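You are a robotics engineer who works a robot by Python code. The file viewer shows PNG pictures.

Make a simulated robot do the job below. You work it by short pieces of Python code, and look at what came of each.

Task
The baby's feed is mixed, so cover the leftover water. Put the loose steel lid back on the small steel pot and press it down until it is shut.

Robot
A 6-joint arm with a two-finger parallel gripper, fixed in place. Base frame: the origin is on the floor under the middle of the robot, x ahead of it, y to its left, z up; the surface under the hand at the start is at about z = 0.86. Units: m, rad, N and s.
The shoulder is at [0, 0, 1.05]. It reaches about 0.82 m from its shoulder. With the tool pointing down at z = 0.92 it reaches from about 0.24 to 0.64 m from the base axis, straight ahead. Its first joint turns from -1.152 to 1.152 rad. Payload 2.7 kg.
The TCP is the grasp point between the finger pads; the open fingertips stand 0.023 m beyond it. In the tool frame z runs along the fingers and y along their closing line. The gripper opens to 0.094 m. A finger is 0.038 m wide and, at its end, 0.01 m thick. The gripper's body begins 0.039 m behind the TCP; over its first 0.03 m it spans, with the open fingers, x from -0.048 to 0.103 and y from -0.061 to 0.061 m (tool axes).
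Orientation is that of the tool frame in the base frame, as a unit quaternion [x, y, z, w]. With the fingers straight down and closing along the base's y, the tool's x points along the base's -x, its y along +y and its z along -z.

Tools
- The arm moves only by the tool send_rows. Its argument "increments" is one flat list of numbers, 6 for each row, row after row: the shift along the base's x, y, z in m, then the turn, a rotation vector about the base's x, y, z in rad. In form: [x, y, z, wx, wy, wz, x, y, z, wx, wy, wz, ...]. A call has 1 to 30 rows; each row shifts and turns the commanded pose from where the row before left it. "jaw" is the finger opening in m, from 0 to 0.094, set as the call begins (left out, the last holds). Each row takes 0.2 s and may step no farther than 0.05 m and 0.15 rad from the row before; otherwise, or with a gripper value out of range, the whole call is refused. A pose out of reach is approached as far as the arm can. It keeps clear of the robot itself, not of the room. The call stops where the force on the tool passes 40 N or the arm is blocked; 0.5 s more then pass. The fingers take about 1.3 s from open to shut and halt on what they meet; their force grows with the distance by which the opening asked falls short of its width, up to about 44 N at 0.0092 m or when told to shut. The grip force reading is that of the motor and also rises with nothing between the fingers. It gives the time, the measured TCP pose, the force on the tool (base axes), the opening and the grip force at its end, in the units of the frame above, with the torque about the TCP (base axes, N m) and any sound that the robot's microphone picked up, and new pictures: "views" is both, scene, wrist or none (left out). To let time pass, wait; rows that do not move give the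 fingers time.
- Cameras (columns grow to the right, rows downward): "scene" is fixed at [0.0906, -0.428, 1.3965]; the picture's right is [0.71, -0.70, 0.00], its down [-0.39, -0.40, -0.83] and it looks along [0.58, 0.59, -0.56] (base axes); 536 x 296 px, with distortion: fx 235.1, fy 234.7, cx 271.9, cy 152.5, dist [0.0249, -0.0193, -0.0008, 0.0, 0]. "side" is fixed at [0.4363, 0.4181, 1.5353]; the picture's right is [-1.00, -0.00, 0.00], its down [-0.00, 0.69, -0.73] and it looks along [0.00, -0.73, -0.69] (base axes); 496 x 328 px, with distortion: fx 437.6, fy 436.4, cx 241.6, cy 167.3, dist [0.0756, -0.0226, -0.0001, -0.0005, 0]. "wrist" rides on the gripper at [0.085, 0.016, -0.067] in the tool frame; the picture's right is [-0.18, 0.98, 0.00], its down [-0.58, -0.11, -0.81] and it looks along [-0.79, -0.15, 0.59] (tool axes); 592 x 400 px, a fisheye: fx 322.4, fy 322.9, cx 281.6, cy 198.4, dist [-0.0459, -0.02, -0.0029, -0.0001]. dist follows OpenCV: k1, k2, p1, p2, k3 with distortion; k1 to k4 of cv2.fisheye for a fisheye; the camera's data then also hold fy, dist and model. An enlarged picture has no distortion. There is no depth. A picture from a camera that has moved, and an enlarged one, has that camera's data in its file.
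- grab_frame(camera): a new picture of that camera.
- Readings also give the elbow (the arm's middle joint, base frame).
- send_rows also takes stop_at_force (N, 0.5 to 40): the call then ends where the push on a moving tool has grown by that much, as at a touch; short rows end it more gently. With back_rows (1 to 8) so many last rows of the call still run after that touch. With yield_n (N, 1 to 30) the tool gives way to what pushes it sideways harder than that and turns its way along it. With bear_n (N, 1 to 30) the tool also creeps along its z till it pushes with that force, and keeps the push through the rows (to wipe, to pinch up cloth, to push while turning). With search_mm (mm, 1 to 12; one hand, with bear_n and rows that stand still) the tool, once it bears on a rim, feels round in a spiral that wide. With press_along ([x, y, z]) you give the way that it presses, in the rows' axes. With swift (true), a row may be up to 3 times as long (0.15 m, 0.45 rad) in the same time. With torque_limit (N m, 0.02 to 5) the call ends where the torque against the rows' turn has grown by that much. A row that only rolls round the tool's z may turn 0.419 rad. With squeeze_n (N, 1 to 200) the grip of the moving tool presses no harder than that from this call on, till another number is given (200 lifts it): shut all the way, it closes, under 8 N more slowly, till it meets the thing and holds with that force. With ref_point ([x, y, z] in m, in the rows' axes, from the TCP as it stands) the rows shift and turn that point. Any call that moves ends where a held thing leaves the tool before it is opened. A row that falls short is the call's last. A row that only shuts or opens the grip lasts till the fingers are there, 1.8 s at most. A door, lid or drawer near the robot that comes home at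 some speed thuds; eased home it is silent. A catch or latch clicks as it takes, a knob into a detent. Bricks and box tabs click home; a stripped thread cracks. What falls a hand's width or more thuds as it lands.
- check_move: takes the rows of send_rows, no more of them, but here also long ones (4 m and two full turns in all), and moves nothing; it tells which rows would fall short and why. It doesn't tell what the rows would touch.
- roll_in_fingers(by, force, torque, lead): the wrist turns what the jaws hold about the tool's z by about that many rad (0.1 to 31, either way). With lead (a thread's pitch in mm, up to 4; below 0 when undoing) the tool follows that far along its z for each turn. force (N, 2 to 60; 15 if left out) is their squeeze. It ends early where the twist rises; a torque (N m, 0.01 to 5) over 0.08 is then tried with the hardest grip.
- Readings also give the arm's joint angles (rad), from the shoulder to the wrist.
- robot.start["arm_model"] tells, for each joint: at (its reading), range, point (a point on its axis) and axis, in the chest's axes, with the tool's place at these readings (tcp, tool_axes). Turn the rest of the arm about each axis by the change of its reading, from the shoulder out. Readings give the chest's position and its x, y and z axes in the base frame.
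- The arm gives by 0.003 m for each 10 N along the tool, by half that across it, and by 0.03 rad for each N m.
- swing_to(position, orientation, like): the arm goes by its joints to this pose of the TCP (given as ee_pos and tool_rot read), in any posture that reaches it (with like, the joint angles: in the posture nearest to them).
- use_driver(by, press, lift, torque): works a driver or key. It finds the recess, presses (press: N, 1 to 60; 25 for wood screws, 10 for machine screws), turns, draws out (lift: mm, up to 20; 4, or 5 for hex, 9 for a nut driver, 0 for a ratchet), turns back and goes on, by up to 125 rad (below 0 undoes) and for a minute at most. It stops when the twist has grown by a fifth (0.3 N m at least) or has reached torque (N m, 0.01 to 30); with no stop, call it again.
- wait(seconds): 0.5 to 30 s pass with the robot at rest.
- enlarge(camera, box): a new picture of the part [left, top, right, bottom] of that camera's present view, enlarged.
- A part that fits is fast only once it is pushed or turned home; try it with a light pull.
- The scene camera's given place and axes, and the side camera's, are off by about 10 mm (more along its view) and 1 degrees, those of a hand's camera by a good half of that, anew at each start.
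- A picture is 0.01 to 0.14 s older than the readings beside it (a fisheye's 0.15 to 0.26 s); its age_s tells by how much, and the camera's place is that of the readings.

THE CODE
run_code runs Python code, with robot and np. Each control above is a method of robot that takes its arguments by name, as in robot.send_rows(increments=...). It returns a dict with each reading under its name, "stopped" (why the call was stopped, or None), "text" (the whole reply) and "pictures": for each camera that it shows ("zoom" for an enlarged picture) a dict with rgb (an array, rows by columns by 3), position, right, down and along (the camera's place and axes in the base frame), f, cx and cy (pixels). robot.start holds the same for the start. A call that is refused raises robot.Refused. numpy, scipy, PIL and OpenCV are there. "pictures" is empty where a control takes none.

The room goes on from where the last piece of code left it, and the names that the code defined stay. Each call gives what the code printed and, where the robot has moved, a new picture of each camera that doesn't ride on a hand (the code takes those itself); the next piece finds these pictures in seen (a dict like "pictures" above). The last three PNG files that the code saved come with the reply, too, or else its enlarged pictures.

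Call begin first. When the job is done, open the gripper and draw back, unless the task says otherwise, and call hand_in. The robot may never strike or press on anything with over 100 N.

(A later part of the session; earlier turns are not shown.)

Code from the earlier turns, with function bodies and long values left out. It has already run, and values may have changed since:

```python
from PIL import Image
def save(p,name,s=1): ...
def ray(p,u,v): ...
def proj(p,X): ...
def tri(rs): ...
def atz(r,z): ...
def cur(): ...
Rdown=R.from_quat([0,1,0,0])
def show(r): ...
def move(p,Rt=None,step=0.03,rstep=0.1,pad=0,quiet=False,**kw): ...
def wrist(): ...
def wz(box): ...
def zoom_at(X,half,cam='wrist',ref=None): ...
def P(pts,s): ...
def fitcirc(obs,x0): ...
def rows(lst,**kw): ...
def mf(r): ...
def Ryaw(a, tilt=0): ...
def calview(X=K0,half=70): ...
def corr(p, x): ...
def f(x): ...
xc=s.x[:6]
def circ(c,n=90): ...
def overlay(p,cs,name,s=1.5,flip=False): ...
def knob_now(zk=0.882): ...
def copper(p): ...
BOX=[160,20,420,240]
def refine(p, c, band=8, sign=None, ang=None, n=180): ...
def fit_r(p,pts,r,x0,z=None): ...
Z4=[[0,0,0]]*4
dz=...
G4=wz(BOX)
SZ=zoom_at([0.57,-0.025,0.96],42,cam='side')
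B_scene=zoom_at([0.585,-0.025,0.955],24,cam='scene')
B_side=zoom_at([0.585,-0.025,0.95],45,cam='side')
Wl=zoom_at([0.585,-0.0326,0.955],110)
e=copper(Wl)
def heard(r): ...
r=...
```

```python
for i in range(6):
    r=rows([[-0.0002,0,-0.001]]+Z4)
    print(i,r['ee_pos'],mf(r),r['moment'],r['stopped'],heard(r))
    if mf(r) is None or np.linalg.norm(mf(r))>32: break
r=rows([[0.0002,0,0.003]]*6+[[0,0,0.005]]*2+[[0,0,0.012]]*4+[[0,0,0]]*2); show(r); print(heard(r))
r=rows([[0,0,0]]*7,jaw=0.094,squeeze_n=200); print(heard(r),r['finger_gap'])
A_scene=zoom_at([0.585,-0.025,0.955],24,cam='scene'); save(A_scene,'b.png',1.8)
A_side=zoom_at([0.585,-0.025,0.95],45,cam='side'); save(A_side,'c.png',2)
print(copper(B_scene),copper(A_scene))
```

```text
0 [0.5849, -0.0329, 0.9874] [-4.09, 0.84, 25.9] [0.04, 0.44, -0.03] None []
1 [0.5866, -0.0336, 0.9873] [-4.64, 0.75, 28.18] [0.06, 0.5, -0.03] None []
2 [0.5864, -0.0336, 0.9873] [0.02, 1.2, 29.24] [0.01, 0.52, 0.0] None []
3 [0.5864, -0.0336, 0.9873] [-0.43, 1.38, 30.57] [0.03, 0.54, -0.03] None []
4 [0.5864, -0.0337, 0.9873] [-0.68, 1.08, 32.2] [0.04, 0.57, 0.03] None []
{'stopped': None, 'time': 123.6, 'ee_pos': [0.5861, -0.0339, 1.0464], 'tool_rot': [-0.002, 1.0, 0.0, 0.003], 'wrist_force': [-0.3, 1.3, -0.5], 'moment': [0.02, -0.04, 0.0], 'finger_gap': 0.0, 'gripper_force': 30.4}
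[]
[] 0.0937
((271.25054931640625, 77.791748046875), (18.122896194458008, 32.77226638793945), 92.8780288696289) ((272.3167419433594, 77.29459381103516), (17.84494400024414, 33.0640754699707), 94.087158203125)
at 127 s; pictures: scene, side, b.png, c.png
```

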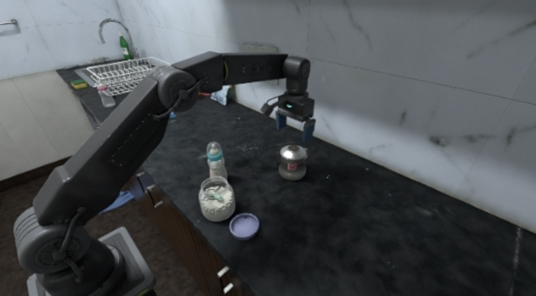

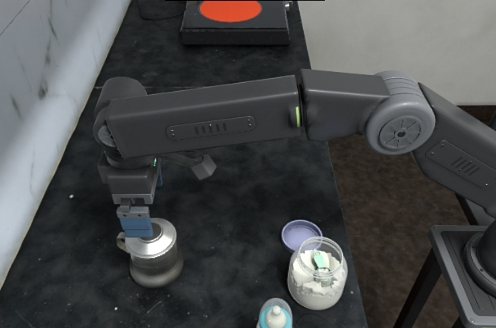

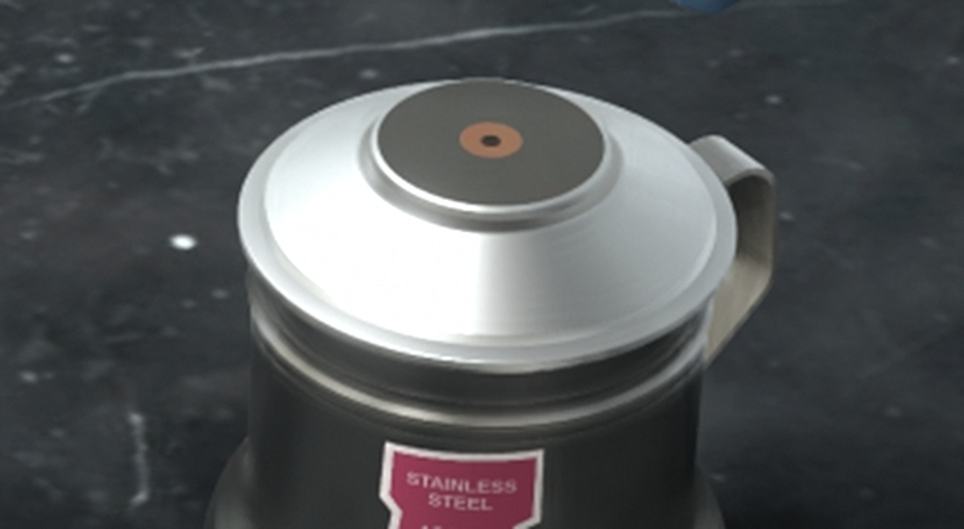

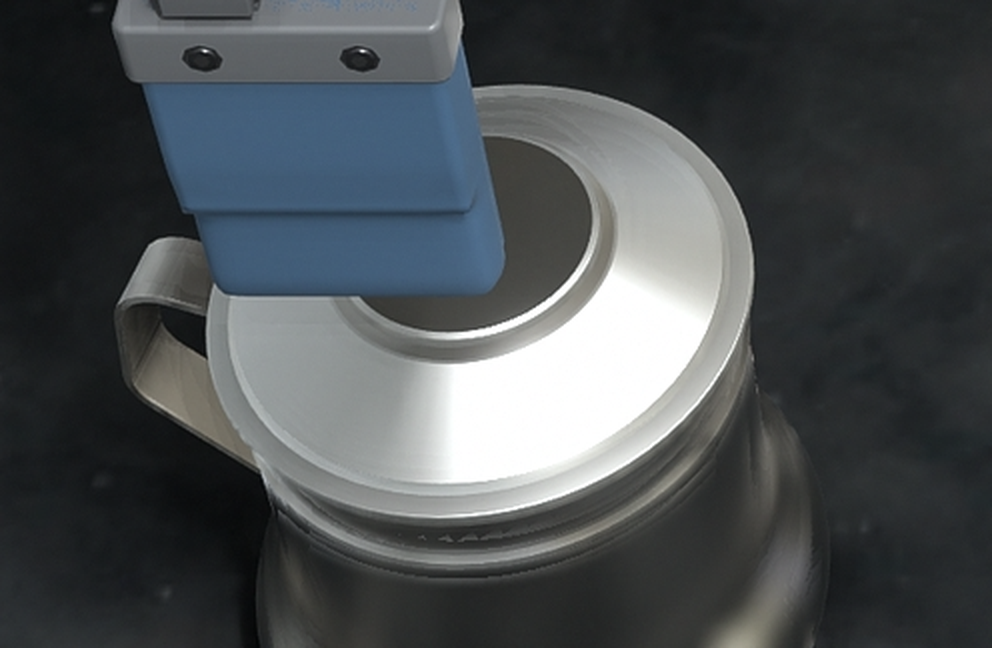

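```python
move([0.51,-0.135,1.05],Ryaw(0.9,0.0),rstep=0.12,quiet=True)
p0,R0=cur(); Rt=Ryaw(0.9,0.7)
print(robot.check_move(increments=list(map(float,np.r_[np.array([0.51,-0.135,0.962])-p0,(Rt*R0.inv()).as_rotvec()])))['text'])
move([0.51,-0.135,1.02],Rt,quiet=True)
r=move([0.51,-0.135,0.962],Rt,step=0.015,pad=2); print(heard(r))
V=zoom_at([0.586,-0.033,0.945],95); 
im=Image.fromarray(V['rgb'][::-1,::-1].copy()); im.resize((1184,int(1184*im.height/im.width)),Image.LANCZOS).save('a.png')
```

```text
every row is in reach
{'stopped': None, 'time': 132.4, 'ee_pos': [0.5082, -0.1344, 0.9632], 'tool_rot': [-0.406, 0.846, 0.15, 0.31], 'wrist_force': [0.0, 0.4, 0.0], 'moment': [-0.01, 0.02, 0.02], 'finger_gap': 0.0937, 'gripper_force': 0.1}
[]
at 132 s; pictures: scene, side, a.png
```

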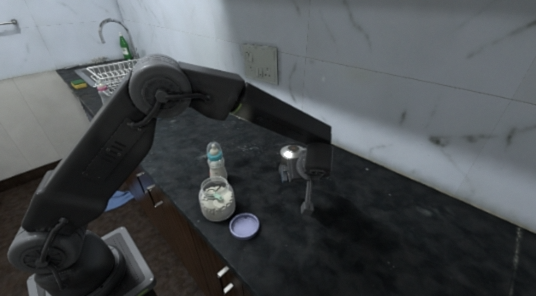

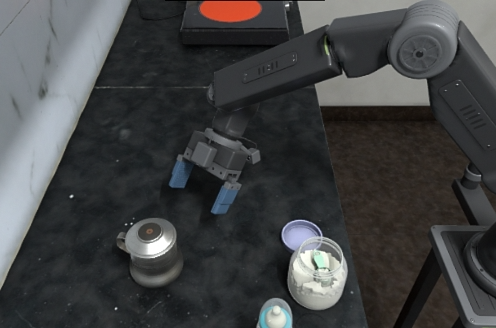

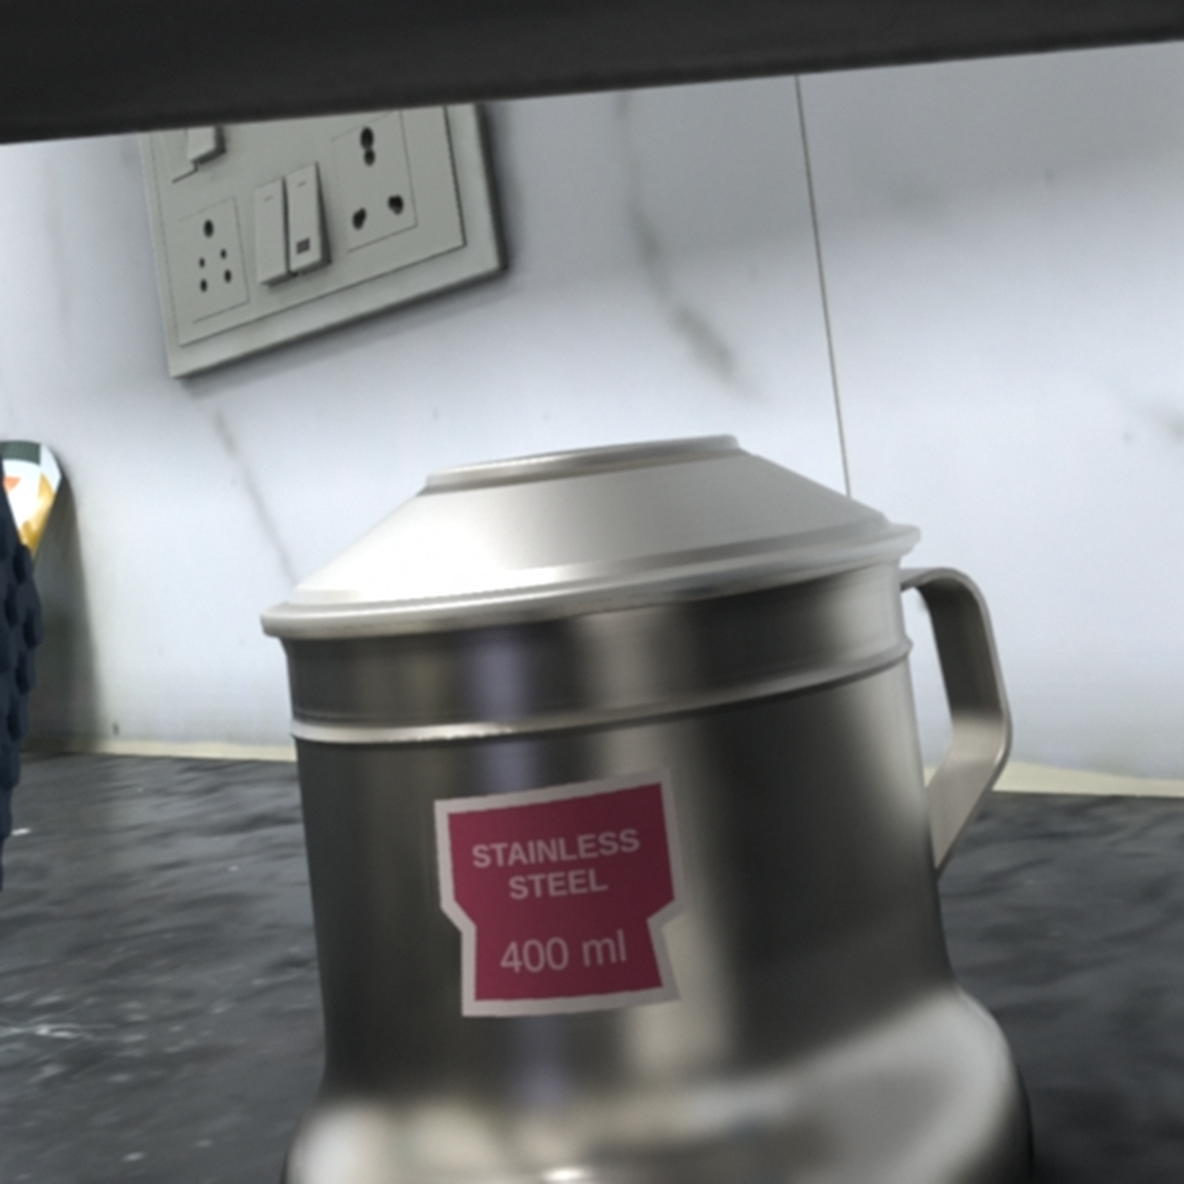

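```python
move([0.49,-0.15,1.06],Rt,quiet=True)
r=move([0.38,-0.13,1.13],Rdown,pad=2); print(heard(r))
r=robot.wait(seconds=2); print(heard(r))
save(zoom_at([0.585,-0.025,0.93],70,cam='side'),'a.png',1.6)
```

```text
{'stopped': None, 'time': 136.5, 'ee_pos': [0.3813, -0.131, 1.1283], 'tool_rot': [0.002, 1.0, -0.001, -0.001], 'wrist_force': [0.0, 0.9, 0.1], 'moment': [-0.01, 0.0, 0.01], 'finger_gap': 0.0937, 'gripper_force': 0.1}
[]
[]
at 139 s; pictures: scene, side, a.png
```

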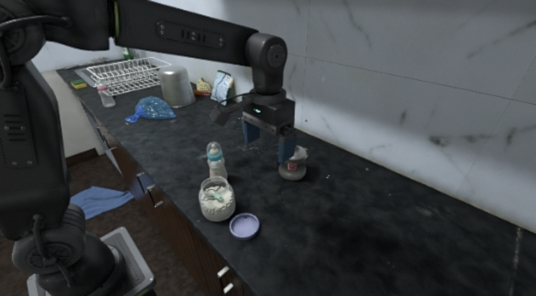

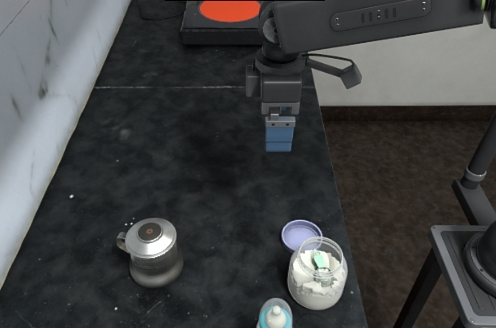

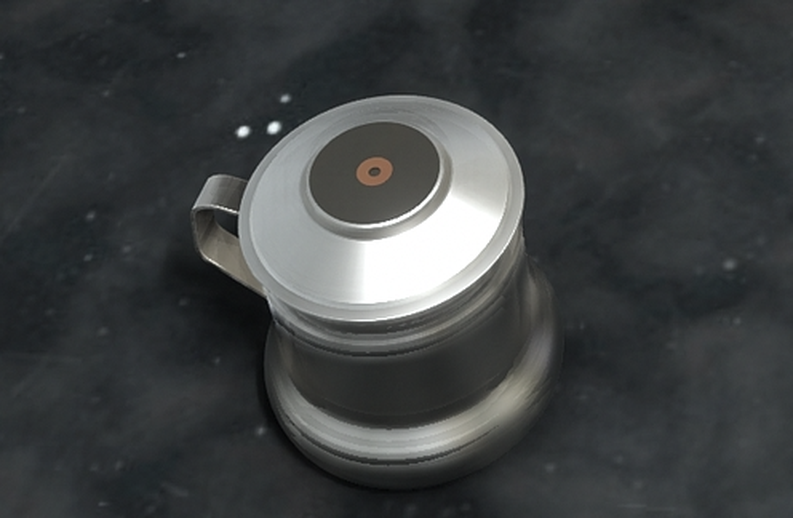

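Request:
hand_in()

```text
Handed in.
```

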